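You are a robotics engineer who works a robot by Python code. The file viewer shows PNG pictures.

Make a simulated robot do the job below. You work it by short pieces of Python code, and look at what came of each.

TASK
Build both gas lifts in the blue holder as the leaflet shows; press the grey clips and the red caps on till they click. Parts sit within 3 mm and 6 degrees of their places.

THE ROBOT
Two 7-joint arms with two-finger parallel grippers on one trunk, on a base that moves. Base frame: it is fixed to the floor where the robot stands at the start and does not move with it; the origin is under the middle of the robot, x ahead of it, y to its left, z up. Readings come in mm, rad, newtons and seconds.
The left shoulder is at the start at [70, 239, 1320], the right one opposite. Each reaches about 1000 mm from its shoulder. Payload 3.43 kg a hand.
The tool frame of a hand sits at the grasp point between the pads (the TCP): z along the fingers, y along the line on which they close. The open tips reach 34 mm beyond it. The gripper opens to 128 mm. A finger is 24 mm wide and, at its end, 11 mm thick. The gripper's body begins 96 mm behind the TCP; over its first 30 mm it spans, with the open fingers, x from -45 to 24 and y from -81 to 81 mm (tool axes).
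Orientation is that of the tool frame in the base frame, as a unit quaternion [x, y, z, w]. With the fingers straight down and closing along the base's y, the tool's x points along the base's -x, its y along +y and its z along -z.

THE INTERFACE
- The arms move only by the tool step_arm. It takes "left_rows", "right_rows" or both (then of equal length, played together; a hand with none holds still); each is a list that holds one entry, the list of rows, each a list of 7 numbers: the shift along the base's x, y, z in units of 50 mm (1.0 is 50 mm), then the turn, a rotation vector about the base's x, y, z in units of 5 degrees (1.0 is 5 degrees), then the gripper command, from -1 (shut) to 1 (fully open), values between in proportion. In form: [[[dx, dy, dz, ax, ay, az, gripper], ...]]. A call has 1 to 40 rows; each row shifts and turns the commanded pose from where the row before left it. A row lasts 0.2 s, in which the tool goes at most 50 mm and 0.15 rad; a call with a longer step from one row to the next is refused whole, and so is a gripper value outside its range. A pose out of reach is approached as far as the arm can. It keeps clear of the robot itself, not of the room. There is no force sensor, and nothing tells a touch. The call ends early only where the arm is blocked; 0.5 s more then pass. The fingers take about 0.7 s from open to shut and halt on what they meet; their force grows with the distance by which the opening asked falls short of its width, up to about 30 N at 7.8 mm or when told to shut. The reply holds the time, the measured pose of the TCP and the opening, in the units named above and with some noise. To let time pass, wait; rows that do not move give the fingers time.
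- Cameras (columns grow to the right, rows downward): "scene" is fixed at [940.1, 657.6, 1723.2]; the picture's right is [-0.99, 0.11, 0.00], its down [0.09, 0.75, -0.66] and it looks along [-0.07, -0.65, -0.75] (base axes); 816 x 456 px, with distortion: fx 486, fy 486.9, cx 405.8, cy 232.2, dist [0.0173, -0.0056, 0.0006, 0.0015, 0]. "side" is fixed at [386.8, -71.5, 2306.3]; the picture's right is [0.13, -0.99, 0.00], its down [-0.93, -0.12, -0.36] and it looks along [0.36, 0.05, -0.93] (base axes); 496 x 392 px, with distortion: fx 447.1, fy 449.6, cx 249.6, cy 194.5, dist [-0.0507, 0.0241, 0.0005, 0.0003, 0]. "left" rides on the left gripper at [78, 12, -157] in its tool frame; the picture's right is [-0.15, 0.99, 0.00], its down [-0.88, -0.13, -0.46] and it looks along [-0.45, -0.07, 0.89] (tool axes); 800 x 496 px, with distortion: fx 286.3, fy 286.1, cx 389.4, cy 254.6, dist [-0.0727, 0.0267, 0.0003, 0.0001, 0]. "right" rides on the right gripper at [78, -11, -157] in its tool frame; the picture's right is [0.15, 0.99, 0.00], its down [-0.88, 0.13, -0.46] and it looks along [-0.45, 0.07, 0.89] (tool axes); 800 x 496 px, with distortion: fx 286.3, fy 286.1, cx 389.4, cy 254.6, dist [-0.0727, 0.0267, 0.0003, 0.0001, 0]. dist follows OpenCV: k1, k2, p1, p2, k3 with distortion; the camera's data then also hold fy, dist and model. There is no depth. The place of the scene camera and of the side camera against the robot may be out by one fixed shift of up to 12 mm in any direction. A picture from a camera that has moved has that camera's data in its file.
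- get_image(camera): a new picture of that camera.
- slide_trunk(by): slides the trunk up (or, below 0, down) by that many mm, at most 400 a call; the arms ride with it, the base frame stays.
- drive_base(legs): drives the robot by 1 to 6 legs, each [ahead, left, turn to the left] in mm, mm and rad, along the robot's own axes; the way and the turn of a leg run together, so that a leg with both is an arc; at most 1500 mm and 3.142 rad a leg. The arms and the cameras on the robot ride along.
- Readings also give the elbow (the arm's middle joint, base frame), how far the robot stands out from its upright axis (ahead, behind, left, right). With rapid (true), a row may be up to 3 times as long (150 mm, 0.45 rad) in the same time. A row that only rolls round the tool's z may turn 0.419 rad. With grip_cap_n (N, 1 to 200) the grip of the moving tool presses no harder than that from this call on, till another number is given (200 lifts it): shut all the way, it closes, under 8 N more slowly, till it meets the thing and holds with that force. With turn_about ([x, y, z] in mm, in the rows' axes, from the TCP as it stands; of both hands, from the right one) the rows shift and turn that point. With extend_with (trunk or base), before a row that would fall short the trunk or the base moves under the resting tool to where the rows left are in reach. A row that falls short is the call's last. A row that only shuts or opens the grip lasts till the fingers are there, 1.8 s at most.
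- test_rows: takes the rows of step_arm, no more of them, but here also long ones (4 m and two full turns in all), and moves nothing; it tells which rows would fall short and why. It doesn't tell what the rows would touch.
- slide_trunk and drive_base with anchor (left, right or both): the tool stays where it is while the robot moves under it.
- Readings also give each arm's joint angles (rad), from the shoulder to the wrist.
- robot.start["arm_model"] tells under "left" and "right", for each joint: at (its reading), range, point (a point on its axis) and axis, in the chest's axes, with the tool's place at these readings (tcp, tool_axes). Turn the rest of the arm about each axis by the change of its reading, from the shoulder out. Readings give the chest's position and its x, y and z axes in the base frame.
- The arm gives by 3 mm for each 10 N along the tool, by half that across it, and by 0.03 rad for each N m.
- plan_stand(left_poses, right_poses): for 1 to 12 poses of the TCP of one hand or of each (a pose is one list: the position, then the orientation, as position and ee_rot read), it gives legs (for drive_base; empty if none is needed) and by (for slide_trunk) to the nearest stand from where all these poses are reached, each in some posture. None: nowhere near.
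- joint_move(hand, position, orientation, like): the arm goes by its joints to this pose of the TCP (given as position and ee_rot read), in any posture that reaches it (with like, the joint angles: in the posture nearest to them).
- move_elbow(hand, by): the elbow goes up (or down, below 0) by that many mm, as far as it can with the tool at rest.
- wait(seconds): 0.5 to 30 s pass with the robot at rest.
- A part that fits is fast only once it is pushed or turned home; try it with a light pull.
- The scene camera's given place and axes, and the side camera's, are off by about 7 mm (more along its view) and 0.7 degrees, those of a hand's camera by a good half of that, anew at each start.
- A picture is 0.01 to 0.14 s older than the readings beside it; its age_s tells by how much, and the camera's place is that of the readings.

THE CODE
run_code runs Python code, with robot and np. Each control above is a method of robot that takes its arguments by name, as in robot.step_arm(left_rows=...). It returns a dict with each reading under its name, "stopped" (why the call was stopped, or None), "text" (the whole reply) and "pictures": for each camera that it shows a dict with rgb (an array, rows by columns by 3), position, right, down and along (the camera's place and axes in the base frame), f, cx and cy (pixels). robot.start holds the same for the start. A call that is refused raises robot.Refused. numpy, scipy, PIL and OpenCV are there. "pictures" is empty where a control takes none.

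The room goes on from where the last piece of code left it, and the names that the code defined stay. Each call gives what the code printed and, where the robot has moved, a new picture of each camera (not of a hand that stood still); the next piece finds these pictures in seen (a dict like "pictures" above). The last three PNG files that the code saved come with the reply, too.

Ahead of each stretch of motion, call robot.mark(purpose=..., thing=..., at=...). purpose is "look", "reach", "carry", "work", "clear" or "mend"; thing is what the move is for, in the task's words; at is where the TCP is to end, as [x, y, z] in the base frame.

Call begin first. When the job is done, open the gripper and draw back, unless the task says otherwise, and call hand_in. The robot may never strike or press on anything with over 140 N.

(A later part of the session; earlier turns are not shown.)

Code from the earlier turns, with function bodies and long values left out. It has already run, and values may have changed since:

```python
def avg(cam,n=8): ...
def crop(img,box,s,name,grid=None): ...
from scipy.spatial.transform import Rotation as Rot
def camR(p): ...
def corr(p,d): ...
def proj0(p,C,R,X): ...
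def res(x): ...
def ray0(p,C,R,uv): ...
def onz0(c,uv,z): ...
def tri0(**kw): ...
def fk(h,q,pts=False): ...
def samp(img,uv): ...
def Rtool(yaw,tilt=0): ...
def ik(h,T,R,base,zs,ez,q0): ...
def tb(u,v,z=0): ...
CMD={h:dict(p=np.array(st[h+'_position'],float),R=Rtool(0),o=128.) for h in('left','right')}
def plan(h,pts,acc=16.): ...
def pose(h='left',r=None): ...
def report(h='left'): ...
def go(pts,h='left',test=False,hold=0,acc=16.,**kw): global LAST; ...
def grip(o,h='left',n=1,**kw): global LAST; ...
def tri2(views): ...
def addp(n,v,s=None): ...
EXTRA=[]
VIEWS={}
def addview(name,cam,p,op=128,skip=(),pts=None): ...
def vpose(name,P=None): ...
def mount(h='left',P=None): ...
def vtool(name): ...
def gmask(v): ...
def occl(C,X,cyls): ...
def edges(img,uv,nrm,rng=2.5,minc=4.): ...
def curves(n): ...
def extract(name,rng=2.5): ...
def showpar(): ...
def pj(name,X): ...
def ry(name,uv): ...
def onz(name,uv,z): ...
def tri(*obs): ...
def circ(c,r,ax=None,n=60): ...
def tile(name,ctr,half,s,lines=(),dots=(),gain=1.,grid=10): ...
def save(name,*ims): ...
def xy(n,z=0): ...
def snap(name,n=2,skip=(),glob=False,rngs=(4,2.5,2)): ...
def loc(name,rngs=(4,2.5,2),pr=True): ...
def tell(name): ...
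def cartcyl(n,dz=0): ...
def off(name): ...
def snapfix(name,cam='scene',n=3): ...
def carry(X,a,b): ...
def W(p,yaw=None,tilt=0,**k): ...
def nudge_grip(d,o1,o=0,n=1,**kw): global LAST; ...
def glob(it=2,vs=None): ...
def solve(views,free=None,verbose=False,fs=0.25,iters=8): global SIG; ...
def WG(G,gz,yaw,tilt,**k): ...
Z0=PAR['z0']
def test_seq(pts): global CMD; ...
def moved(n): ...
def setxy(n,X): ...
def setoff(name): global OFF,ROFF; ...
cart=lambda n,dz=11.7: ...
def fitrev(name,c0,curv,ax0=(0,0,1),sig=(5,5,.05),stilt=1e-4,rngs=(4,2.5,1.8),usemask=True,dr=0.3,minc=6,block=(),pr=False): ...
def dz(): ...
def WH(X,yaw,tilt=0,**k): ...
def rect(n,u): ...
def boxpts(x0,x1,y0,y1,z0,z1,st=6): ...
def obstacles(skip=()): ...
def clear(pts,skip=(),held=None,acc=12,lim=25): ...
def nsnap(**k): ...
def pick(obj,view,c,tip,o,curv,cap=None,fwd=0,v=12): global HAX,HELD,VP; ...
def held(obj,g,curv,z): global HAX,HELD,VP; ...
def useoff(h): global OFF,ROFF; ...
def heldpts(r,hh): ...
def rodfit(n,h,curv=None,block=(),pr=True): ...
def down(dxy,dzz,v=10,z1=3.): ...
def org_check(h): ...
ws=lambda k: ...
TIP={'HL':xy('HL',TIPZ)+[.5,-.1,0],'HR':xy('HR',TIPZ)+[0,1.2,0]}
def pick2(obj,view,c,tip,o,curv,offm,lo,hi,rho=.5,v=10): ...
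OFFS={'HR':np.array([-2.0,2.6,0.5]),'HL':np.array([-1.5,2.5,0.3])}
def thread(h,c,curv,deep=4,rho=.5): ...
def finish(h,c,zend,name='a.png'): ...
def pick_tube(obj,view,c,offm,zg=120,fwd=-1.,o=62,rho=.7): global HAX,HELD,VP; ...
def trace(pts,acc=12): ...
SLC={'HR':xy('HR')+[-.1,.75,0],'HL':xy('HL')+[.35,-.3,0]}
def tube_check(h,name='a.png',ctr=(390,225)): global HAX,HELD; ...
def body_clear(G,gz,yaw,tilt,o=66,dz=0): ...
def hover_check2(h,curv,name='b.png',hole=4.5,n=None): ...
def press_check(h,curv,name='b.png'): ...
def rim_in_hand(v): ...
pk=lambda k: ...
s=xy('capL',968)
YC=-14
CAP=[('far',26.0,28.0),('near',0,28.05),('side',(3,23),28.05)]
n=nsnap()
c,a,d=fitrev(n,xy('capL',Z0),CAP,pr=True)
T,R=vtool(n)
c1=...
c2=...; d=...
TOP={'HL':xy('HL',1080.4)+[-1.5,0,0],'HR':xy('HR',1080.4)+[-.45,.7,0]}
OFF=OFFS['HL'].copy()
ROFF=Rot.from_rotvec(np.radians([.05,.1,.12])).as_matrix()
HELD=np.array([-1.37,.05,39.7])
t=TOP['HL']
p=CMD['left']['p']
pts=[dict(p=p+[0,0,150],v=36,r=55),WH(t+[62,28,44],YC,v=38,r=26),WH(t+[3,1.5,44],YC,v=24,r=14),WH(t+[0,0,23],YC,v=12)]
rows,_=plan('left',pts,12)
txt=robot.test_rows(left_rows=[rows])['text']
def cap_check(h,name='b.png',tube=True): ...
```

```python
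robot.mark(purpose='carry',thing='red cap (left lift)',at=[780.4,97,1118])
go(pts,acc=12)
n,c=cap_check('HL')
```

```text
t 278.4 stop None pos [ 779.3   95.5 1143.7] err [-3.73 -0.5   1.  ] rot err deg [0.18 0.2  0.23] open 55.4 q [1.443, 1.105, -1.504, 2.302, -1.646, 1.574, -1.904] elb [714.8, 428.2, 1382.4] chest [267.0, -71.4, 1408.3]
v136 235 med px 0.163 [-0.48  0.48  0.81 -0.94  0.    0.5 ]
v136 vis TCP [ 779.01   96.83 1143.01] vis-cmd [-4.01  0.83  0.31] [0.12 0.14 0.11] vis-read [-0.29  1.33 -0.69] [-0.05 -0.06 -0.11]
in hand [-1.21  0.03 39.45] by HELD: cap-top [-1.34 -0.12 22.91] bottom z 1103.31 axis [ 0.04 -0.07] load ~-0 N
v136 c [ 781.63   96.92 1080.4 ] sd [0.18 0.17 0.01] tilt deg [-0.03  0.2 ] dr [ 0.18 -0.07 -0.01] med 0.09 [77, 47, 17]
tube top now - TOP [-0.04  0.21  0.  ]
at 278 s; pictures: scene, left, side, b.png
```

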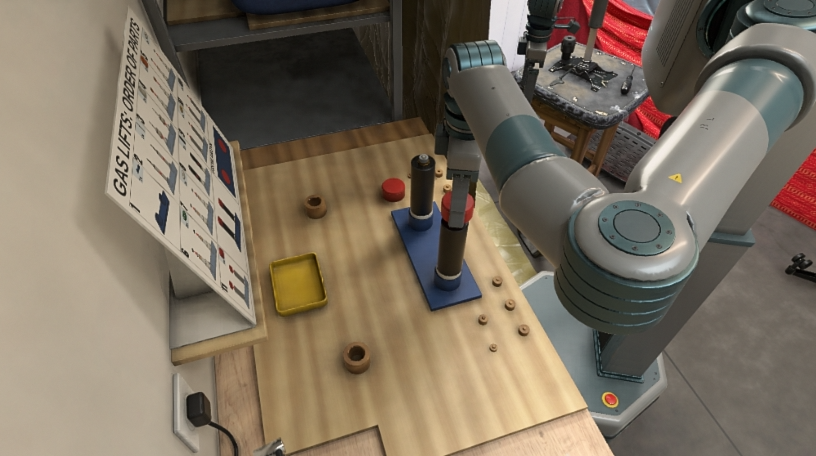

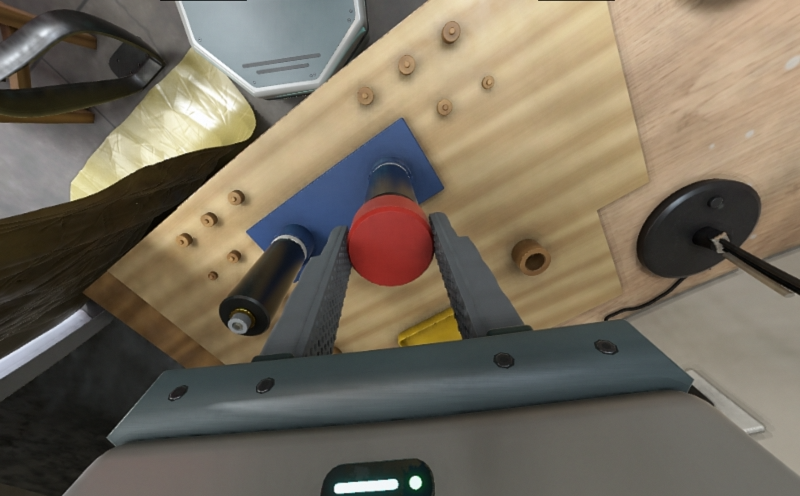

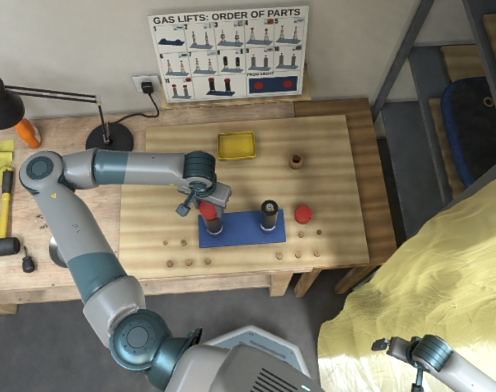

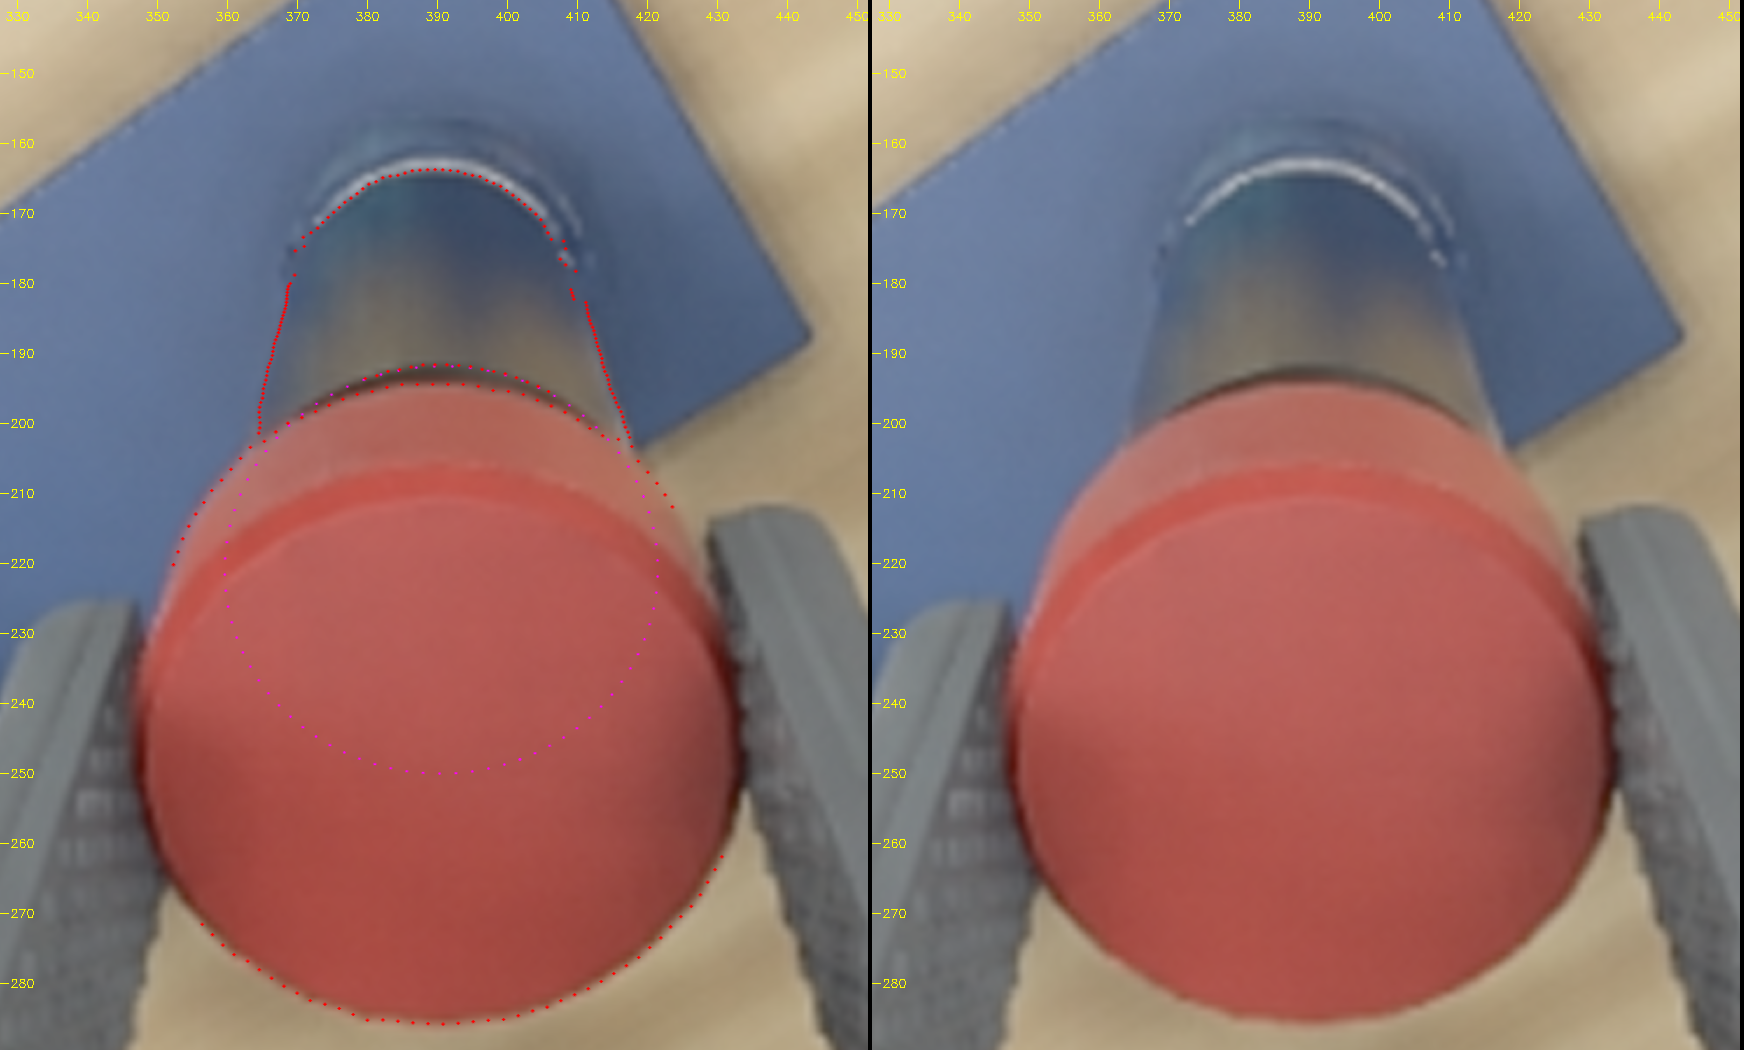

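```python
TOP['HL']=TOP['HL']+[0,.15,0]; HELD=np.array([-1.3,.05,39.6])
def cap_step(h,n,zb,rho=.6,v=6):
    T,R=vtool(n); c=T+R@HELD; d=np.r_[(TOP[h]-c)[:2],zb-c[2]]+(1-rho)*(off(n)-OFFS[h]); p=CMD['left']['p']
    go([dict(p=p+[d[0],d[1],min(d[2]*.25,0) if c[2]-TOP[h][2]>8 else -.3],v=v*.6,r=.5),dict(p=p+d,v=v)],acc=5)
cap_step('HL',n,1083,v=8)
n,c=cap_check('HL')
```

```text
t 279.8 stop None pos [ 780.4   96.9 1122.3] err [-3.51  0.72  0.05] rot err deg [0.18 0.2  0.23] open 55.4 q [1.412, 1.103, -1.541, 2.288, -1.7, 1.534, -1.911] elb [713.0, 429.5, 1376.8] chest [264.8, -72.3, 1411.9]
v137 246 med px 0.159 [ 0.1   0.3   0.5  -0.23  0.28 -0.24]
v137 vis TCP [ 780.62   97.78 1122.6 ] vis-cmd [-3.28  1.6   0.35] [0.1  0.07 0.1 ] vis-read [0.22 0.88 0.3 ] [-0.08 -0.13 -0.13]
in hand [-1.13  0.04 39.39] by HELD: cap-top [0.25 0.68 2.6 ] bottom z 1083.00 axis [-0.03 -0.05] load ~-0 N
v137 c [ 781.67   97.13 1080.4 ] sd [0.45 0.25 0.01] tilt deg [-0.01  0.19] dr [ 0.15 -0.06] med 0.13 [77, 49]
tube top now - TOP [0.   0.27 0.  ]
at 280 s; pictures: scene, left, side, b.png
```

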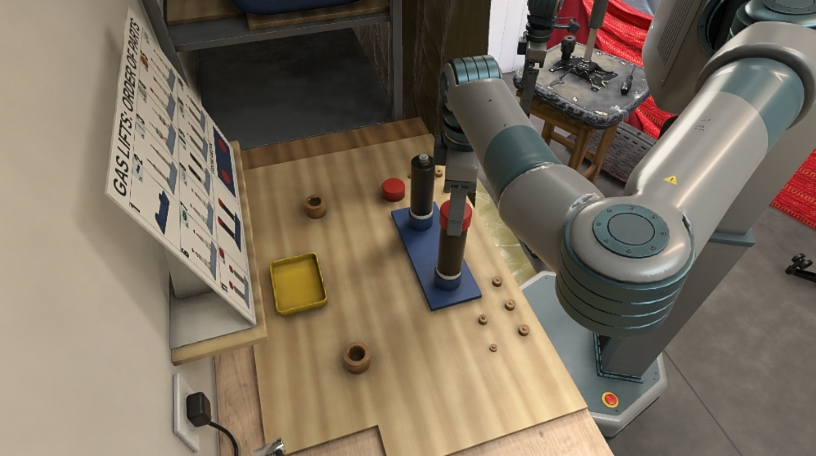

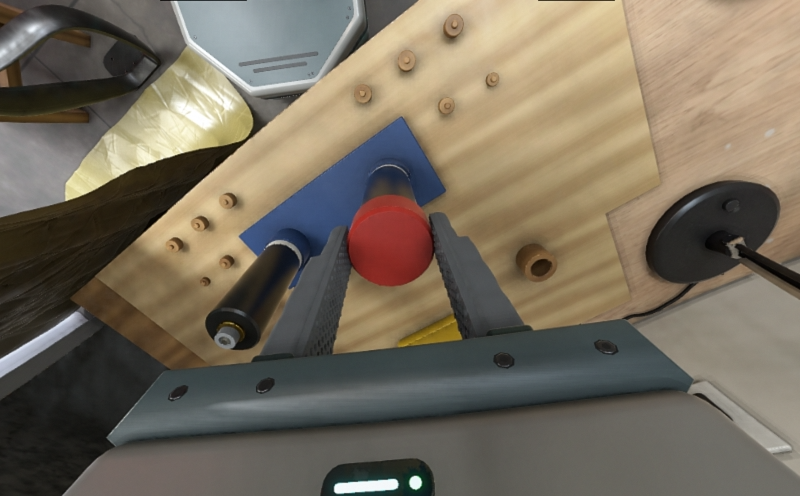

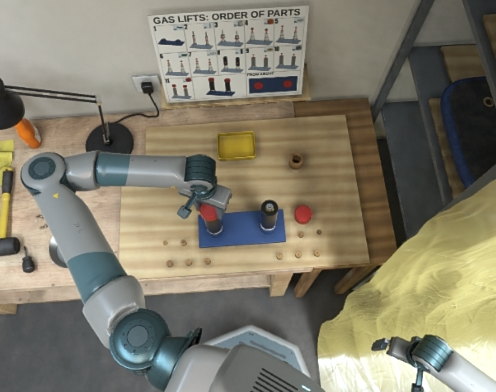

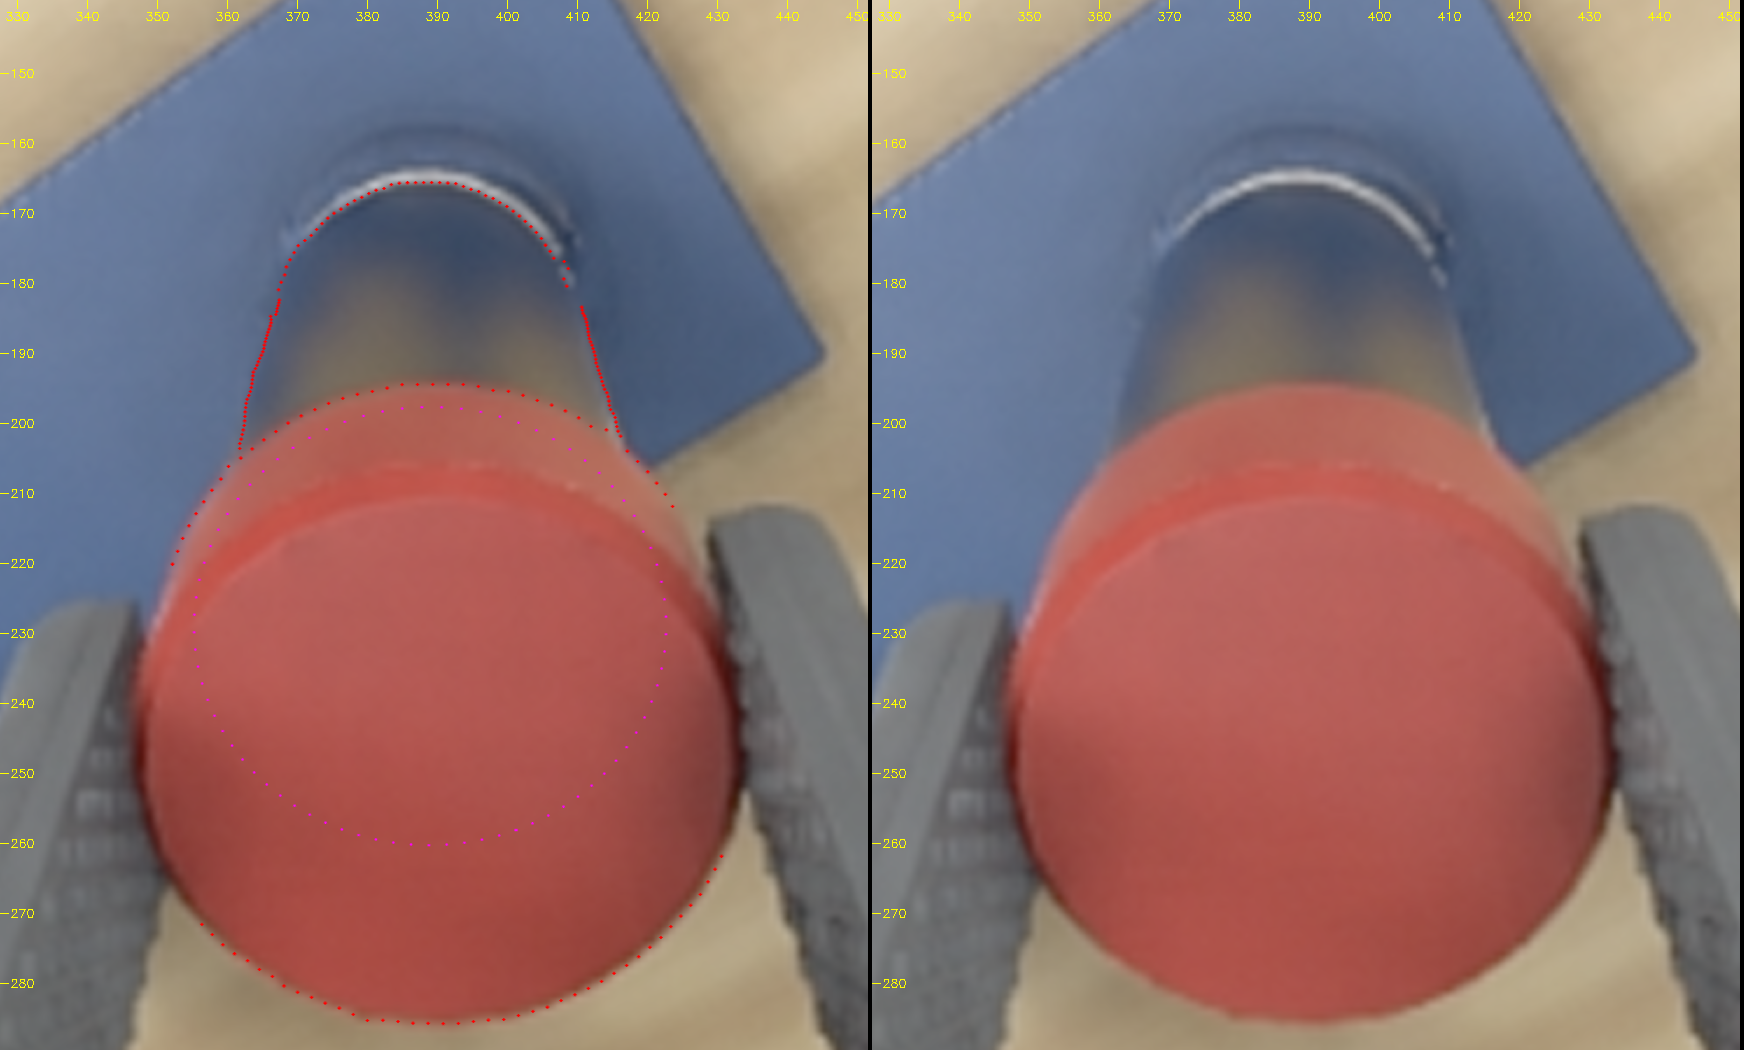

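```python
TOP['HL']=TOP['HL']+[0,.1,0]; HELD=np.array([-1.2,.05,39.55])
cap_step('HL',n,1074.5,v=3)
n,c=cap_check('HL')
```

```text
t 281.1 stop None pos [ 779.6   95.2 1114.3] err [-3.92 -0.61  0.62] rot err deg [0.18 0.2  0.23] open 55.4 q [1.395, 1.1, -1.55, 2.288, -1.723, 1.524, -1.908] elb [715.7, 426.7, 1372.5] chest [265.0, -72.3, 1411.8]
v138 247 med px 0.157 [ 0.14  0.15 -0.33  0.22  0.46 -1.11]
v138 vis TCP [ 779.76   96.42 1114.07] vis-cmd [-3.77  0.6   0.39] [0.17 0.04 0.1 ] vis-read [ 0.16  1.22 -0.23] [-0.01 -0.16 -0.13]
in hand [-1.08  0.04 39.29] by HELD: cap-top [-0.69 -0.71 -5.87] bottom z 1074.53 axis [-0.06 -0.12] load ~-0 N
v138 c [ 781.6    97.03 1080.4 ] sd [0.47 0.26 0.01] tilt deg [-0.    0.26] dr [ 0.18 -0.07] med 0.1 [76, 47]
tube top now - TOP [-0.06  0.07  0.  ]
at 281 s; pictures: scene, left, side, b.png
```

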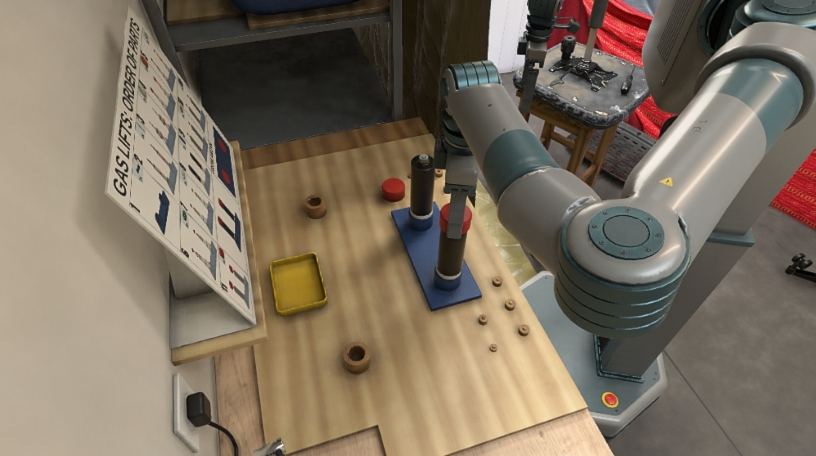

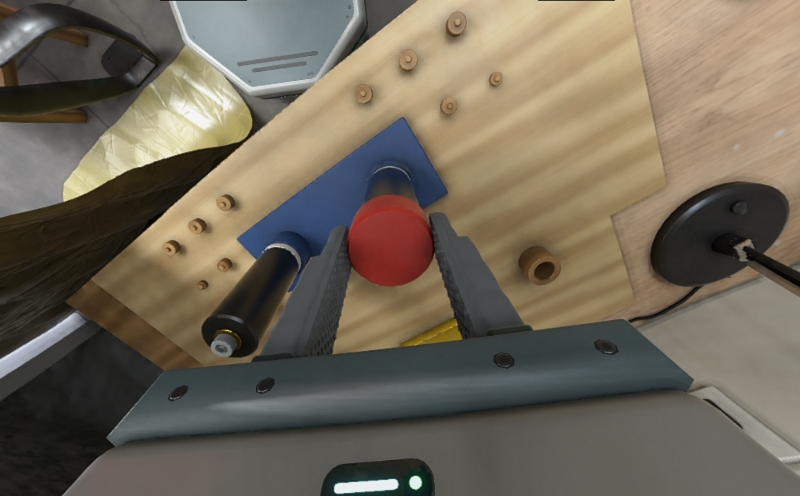

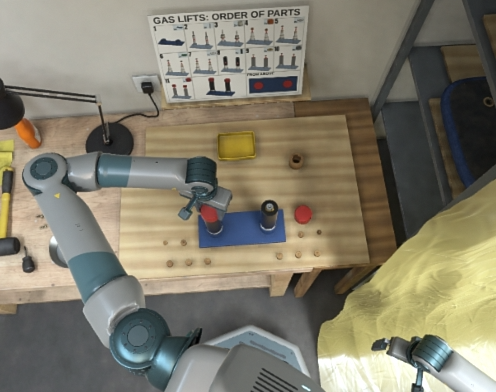

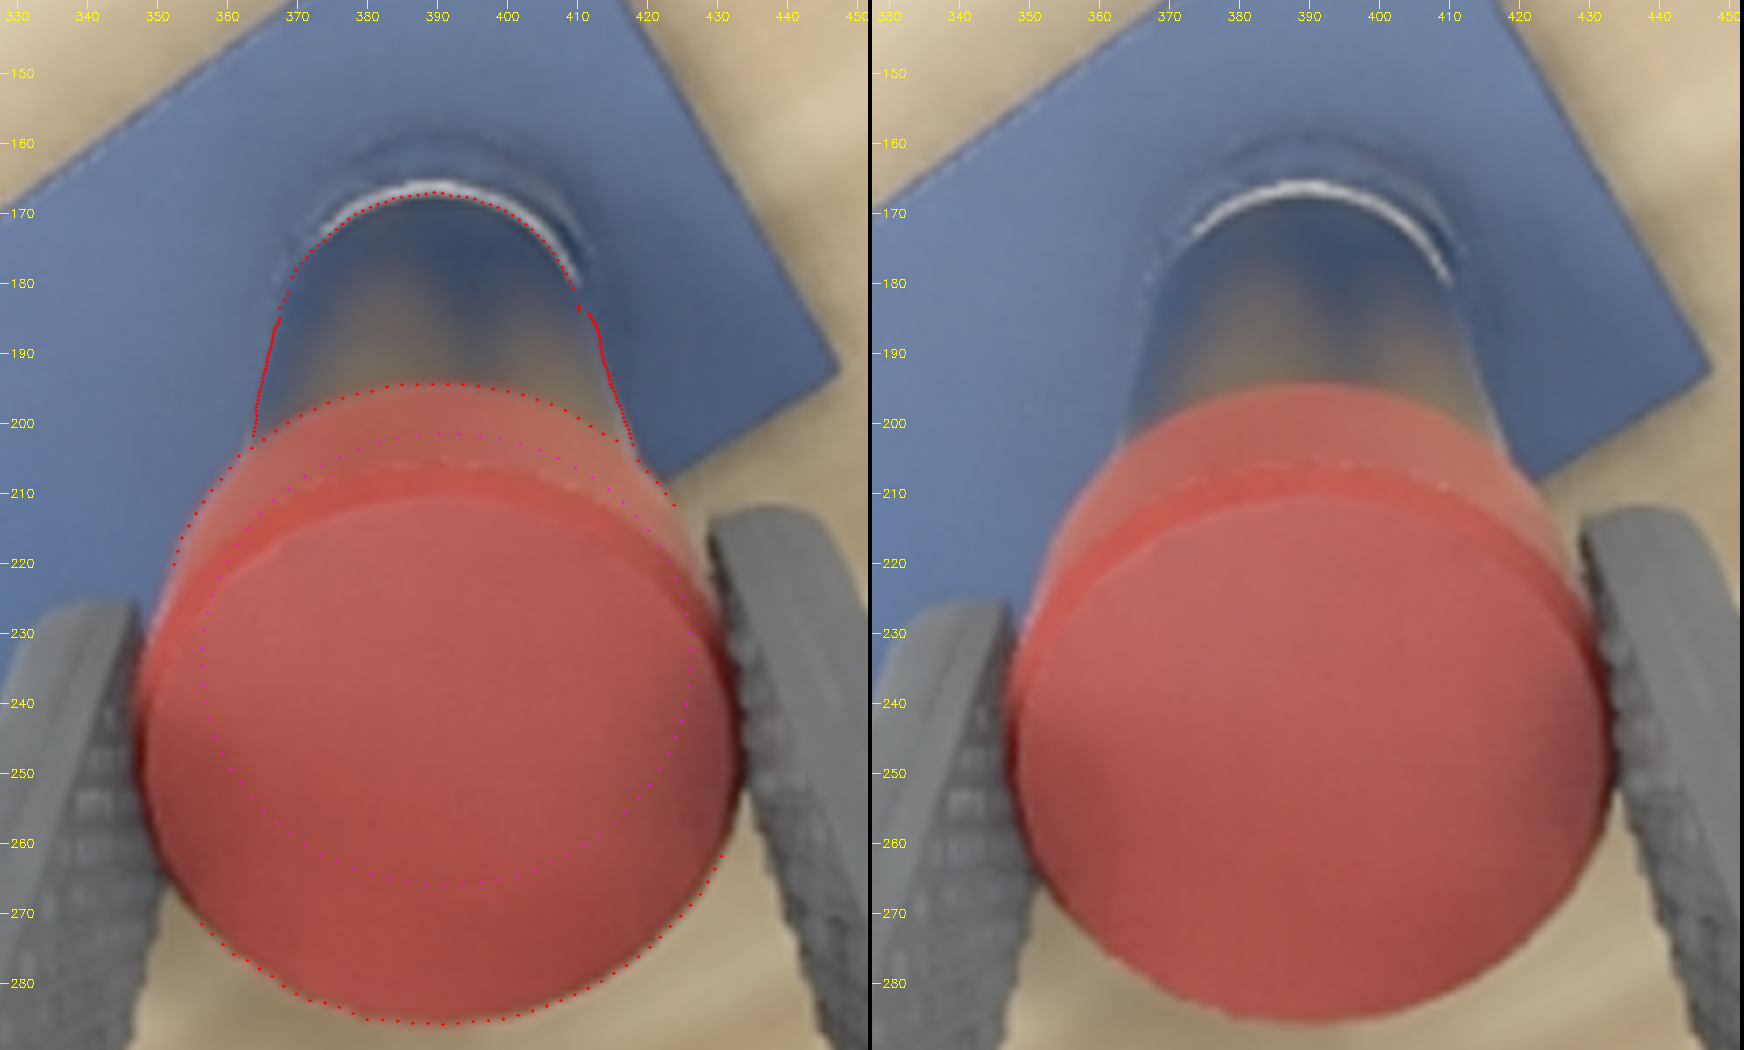

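```python
robot.mark(purpose='work',thing='red cap (left lift)',at=[780.8,97,1111])
p=CMD['left']['p']
go([dict(p=p+[.7,.6,-2.5],v=2.5,r=1),dict(p=p+[1.0,2.0,-13.5],v=2.5)],acc=5)
n,c=cap_check('HL')
```

```text
t 282.6 stop None pos [ 780.8   94.7 1112.4] err [-3.72 -3.11 12.22] rot err deg [ 0.02 -0.13 -0.13] open 55.3 q [1.386, 1.1, -1.548, 2.276, -1.731, 1.517, -1.922] elb [713.3, 428.7, 1373.2] chest [262.5, -72.9, 1411.5]
v139 248 med px 0.140 [-0.1   0.15  0.93 -0.02 -0.31 -0.39]
v139 vis TCP [ 780.83   96.52 1112.51] vis-cmd [-3.69 -1.29 12.33] [ 0.1  -0.21 -0.03] vis-read [0.03 1.82 0.11] [ 0.08 -0.08  0.1 ]
in hand [-1.05 -0.   39.15] by HELD: cap-top [ 0.55 -0.65 -7.43] bottom z 1072.97 axis [-0.31 -0.05] load ~40 N
v139 c [ 782.02   96.7  1080.4 ] sd [0.47 0.26 0.01] tilt deg [0.03 0.23] dr [ 0.08 -0.06] med 0.09 [79, 48]
tube top now - TOP [ 0.35 -0.26  0.  ]
at 283 s; pictures: scene, side, b.png
```

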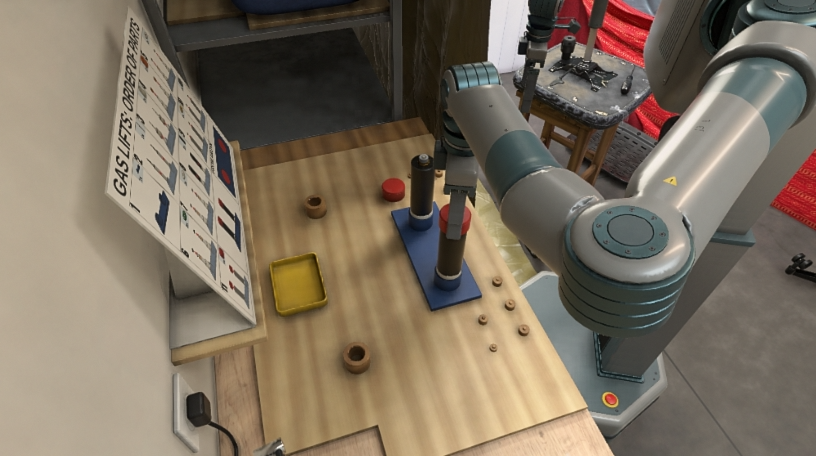

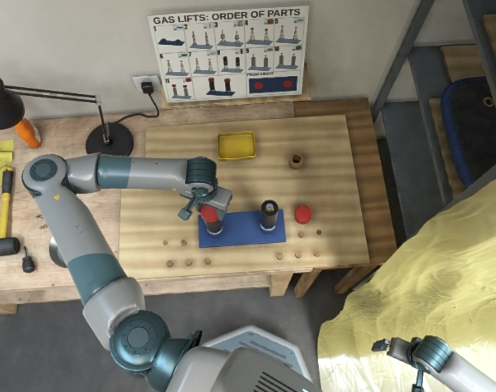

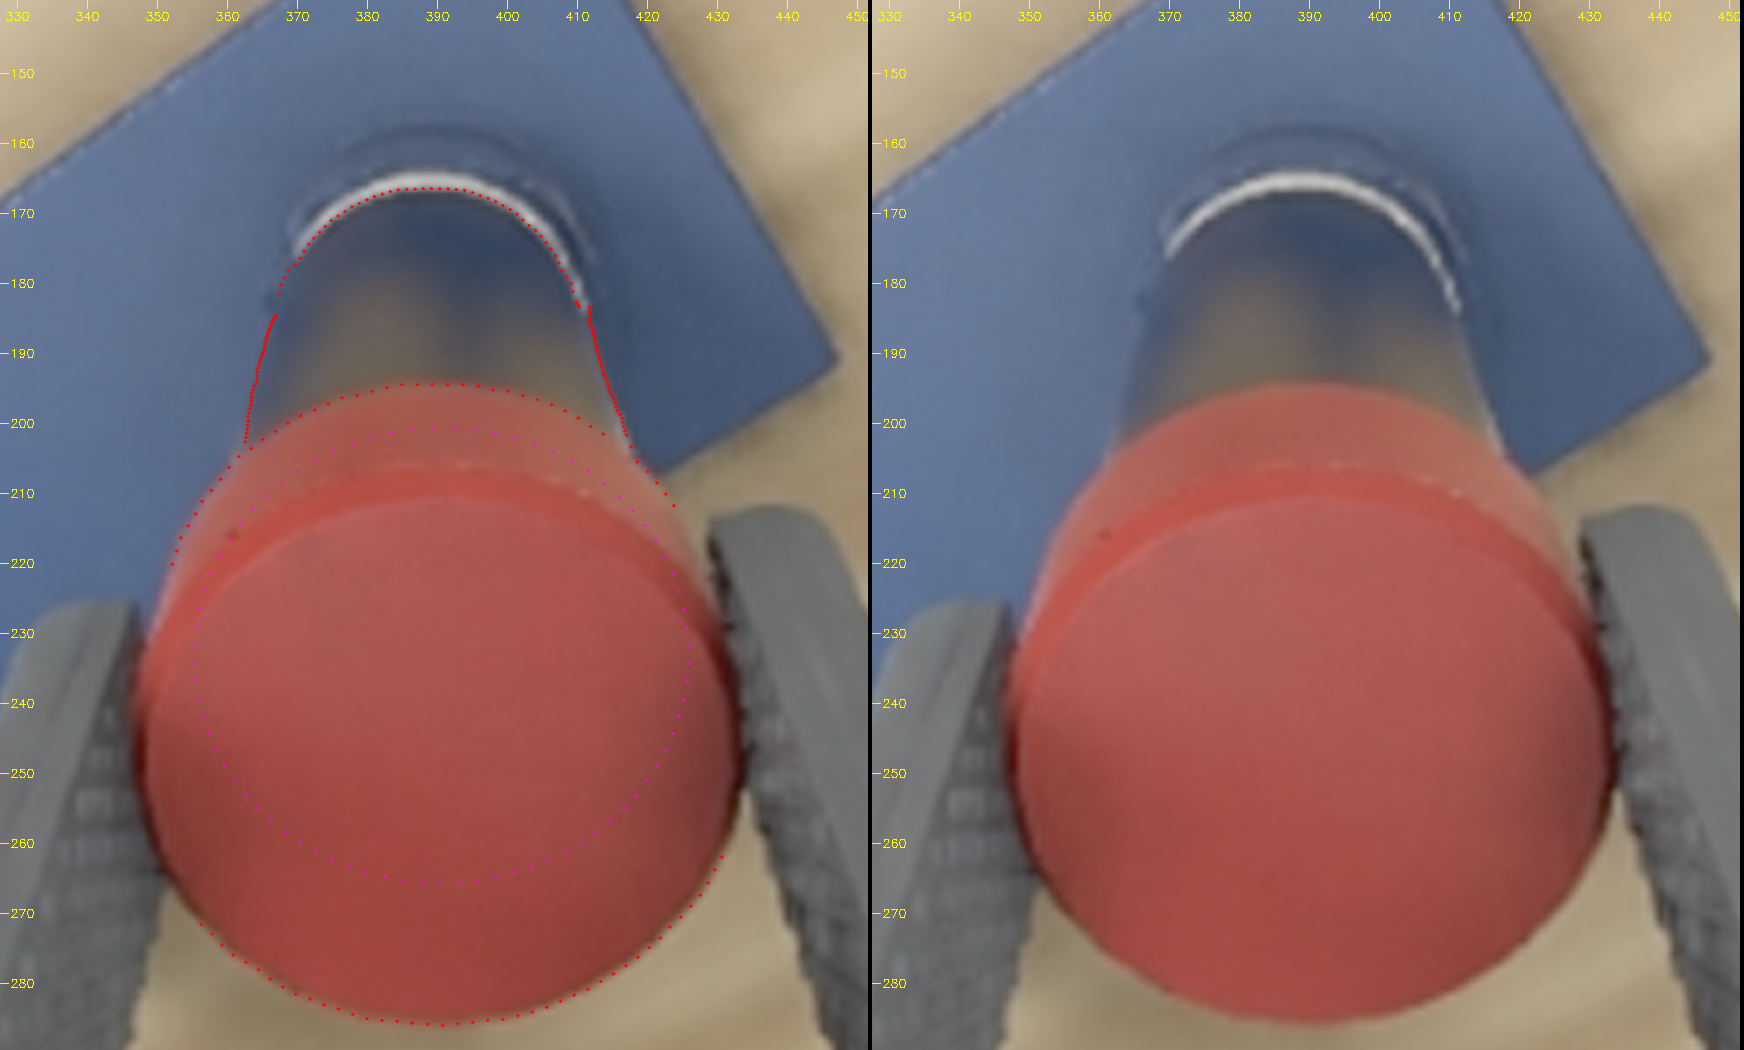

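```python
snapfix('sA','scene',6); nP=n
p=CMD['left']['p']
go([dict(p=p+[0,-2.1,12],v=5,r=1),dict(p=p+[0,-2.1,18],v=3)],acc=5)
n,c=cap_check('HL')
snapfix('sB','scene',6)
def edge_shift(h,a,b):
    out=[]
    for z,r in((948.4,24.5),(937,24.4),(1073,28)):
        C,_=vpose(a); c0=xy(h); a0=np.arctan2(*(C-c0)[1::-1]); ph=a0+np.linspace(-.9,.9,25); X=c0+np.c_[r*np.cos(ph),r*np.sin(ph),0*ph+z]
        uv=pj(a,X); up=pj(a,X+[0,0,1])-uv; sc=np.linalg.norm(up,axis=1); nn=up/sc[:,None]
        e1,g1,_=edges(VIEWS[a]['img'],uv,nn,2.2,8); e2,g2,_=edges(VIEWS[b]['img'],uv,nn,2.2,8); g=g1&g2
        out.append((z,round(float(np.median((((e2-e1)*nn).sum(1)/sc)[g])),2) if g.sum()>3 else None,int(g.sum())))
    return out
print('rise mm of edges',edge_shift('HL','sA','sB'))
save('a.png',*[tile(v,xy('HL',1000),(26,50),11,gain=1.4) for v in('sA','sB')])
```

```text
t 284.1 stop None pos [ 781.5   96.3 1116.8] err [-3.02  0.59 -1.38] rot err deg [ 0.18  0.2  -0.02] open 55.2 q [1.391, 1.101, -1.539, 2.285, -1.717, 1.527, -1.913] elb [711.0, 431.0, 1372.5] chest [266.9, -72.3, 1411.3]
v140 247 med px 0.162 [ 0.36 -0.23  0.32  0.57  0.42  0.16]
v140 vis TCP [ 781.61   97.64 1115.29] vis-cmd [-2.92  1.92 -2.89] [0.14 0.08 0.1 ] vis-read [ 0.11  1.34 -1.51] [-0.04 -0.12  0.12]
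in hand [-1.   -0.08 38.95] by HELD: cap-top [ 1.13  0.49 -4.66] bottom z 1075.74 axis [-0.02 -0.09] load ~-11 N
v140 c [ 781.99   97.75 1080.4 ] sd [0.46 0.25 0.01] tilt deg [0.06 0.28] dr [ 0.16 -0.08] med 0.12 [82, 45]
tube top now - TOP [0.32 0.78 0.  ]
rise mm of edges [(948.4, -0.48, 25), (937, -0.38, 25), (1073, 1.53, 13)]
at 284 s; pictures: scene, side, b.png, a.png
```

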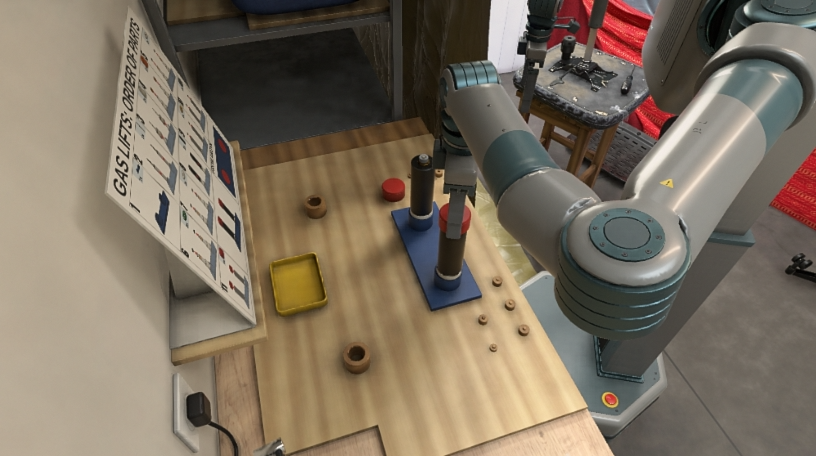

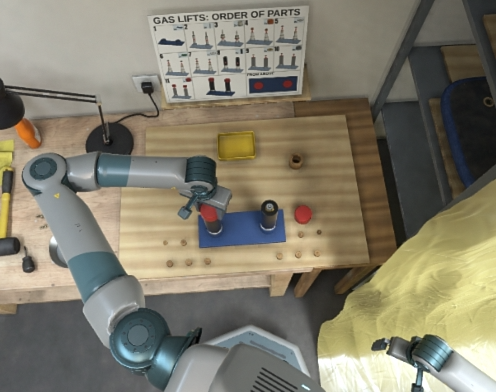

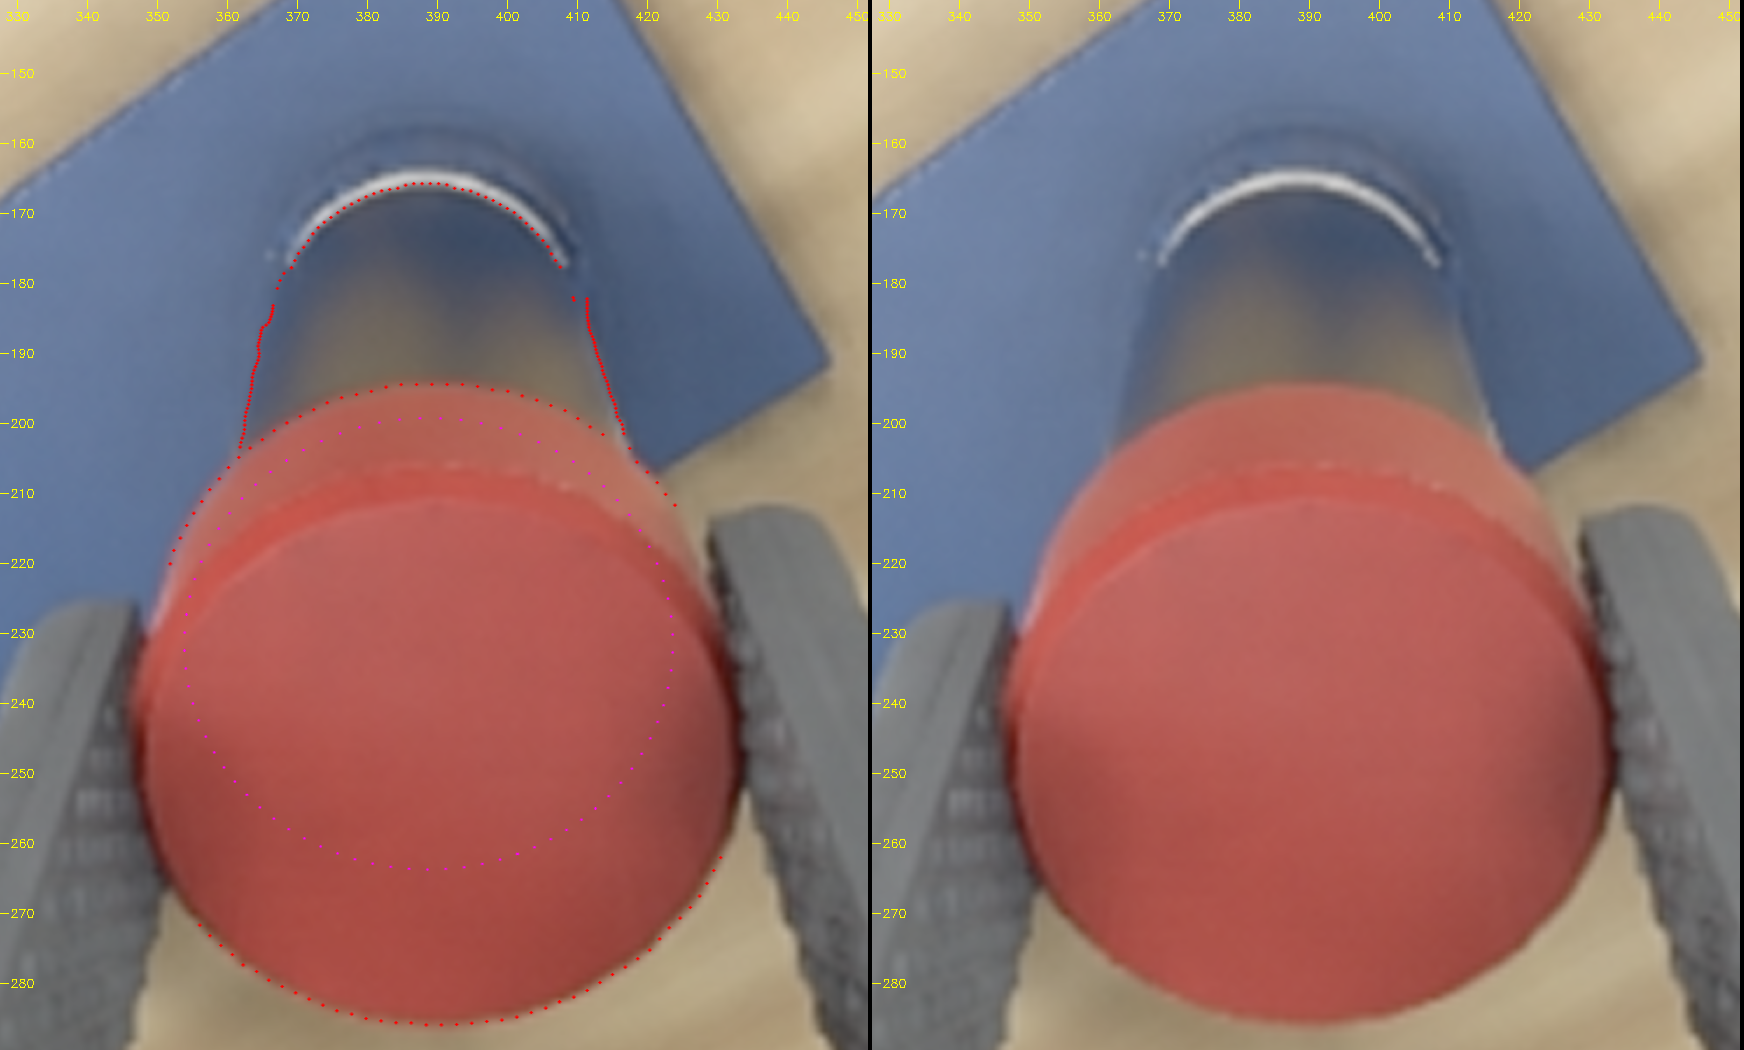

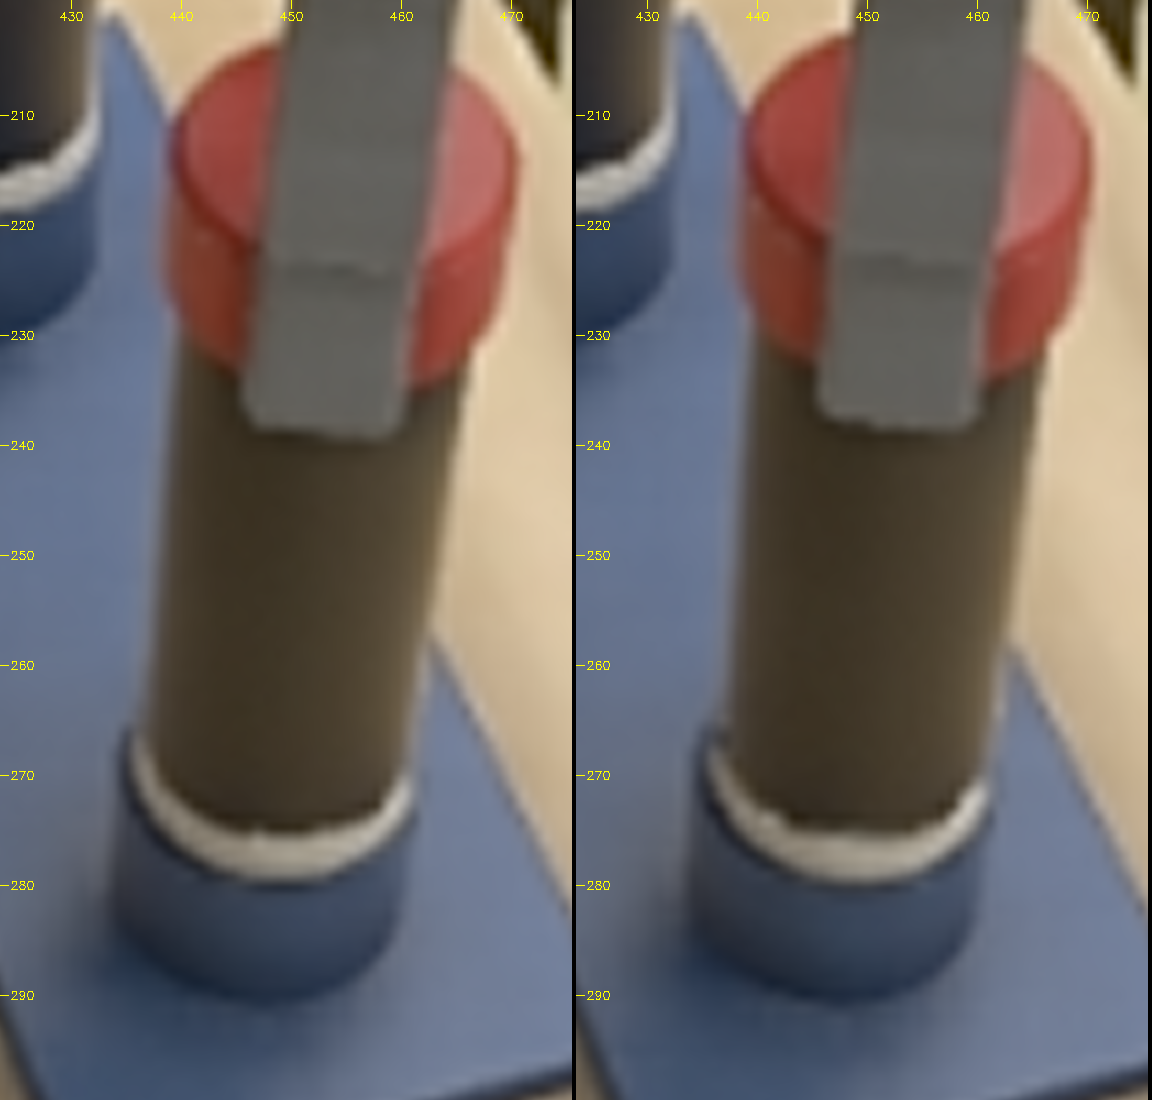

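```python
p=CMD['left']['p']
go([dict(p=p+[-.5,-.5,4],v=2.5)],acc=5)
n,c=cap_check('HL')
snapfix('sC','scene',6)
print('rise mm of edges',edge_shift('HL','sA','sC'))
save('a.png',*[tile(v,xy('HL',1000),(26,50),11,gain=1.4) for v in('sA','sB','sC')])
```

```text
t 285.0 stop None pos [ 780.8   95.2 1119.9] err [-3.22 -0.01 -2.28] rot err deg [ 0.18  0.2  -0.02] open 55.2 q [1.398, 1.101, -1.534, 2.29, -1.709, 1.534, -1.909] elb [712.5, 430.3, 1373.9] chest [267.0, -72.4, 1411.4]
v141 242 med px 0.148 [ 0.86  0.79  0.5  -0.74  0.48 -1.1 ]
v141 vis TCP [ 780.78   97.31 1119.68] vis-cmd [-3.24  2.1  -2.5 ] [0.13 0.01 0.09] vis-read [-0.02  2.11 -0.22] [-0.04 -0.19  0.11]
in hand [-0.99 -0.1  38.97] by HELD: cap-top [ 0.35  0.17 -0.26] bottom z 1080.14 axis [-0.09 -0.08] load ~-10 N
v141 c [ 781.73   97.27 1080.4 ] sd [0.46 0.24 0.01] tilt deg [0.02 0.3 ] dr [ 0.26 -0.09] med 0.14 [81, 48]
tube top now - TOP [0.07 0.3  0.  ]
rise mm of edges [(948.4, -0.65, 18), (937, -0.24, 25), (1073, None, 3)]
at 285 s; pictures: scene, left, side, b.png, a.png
```

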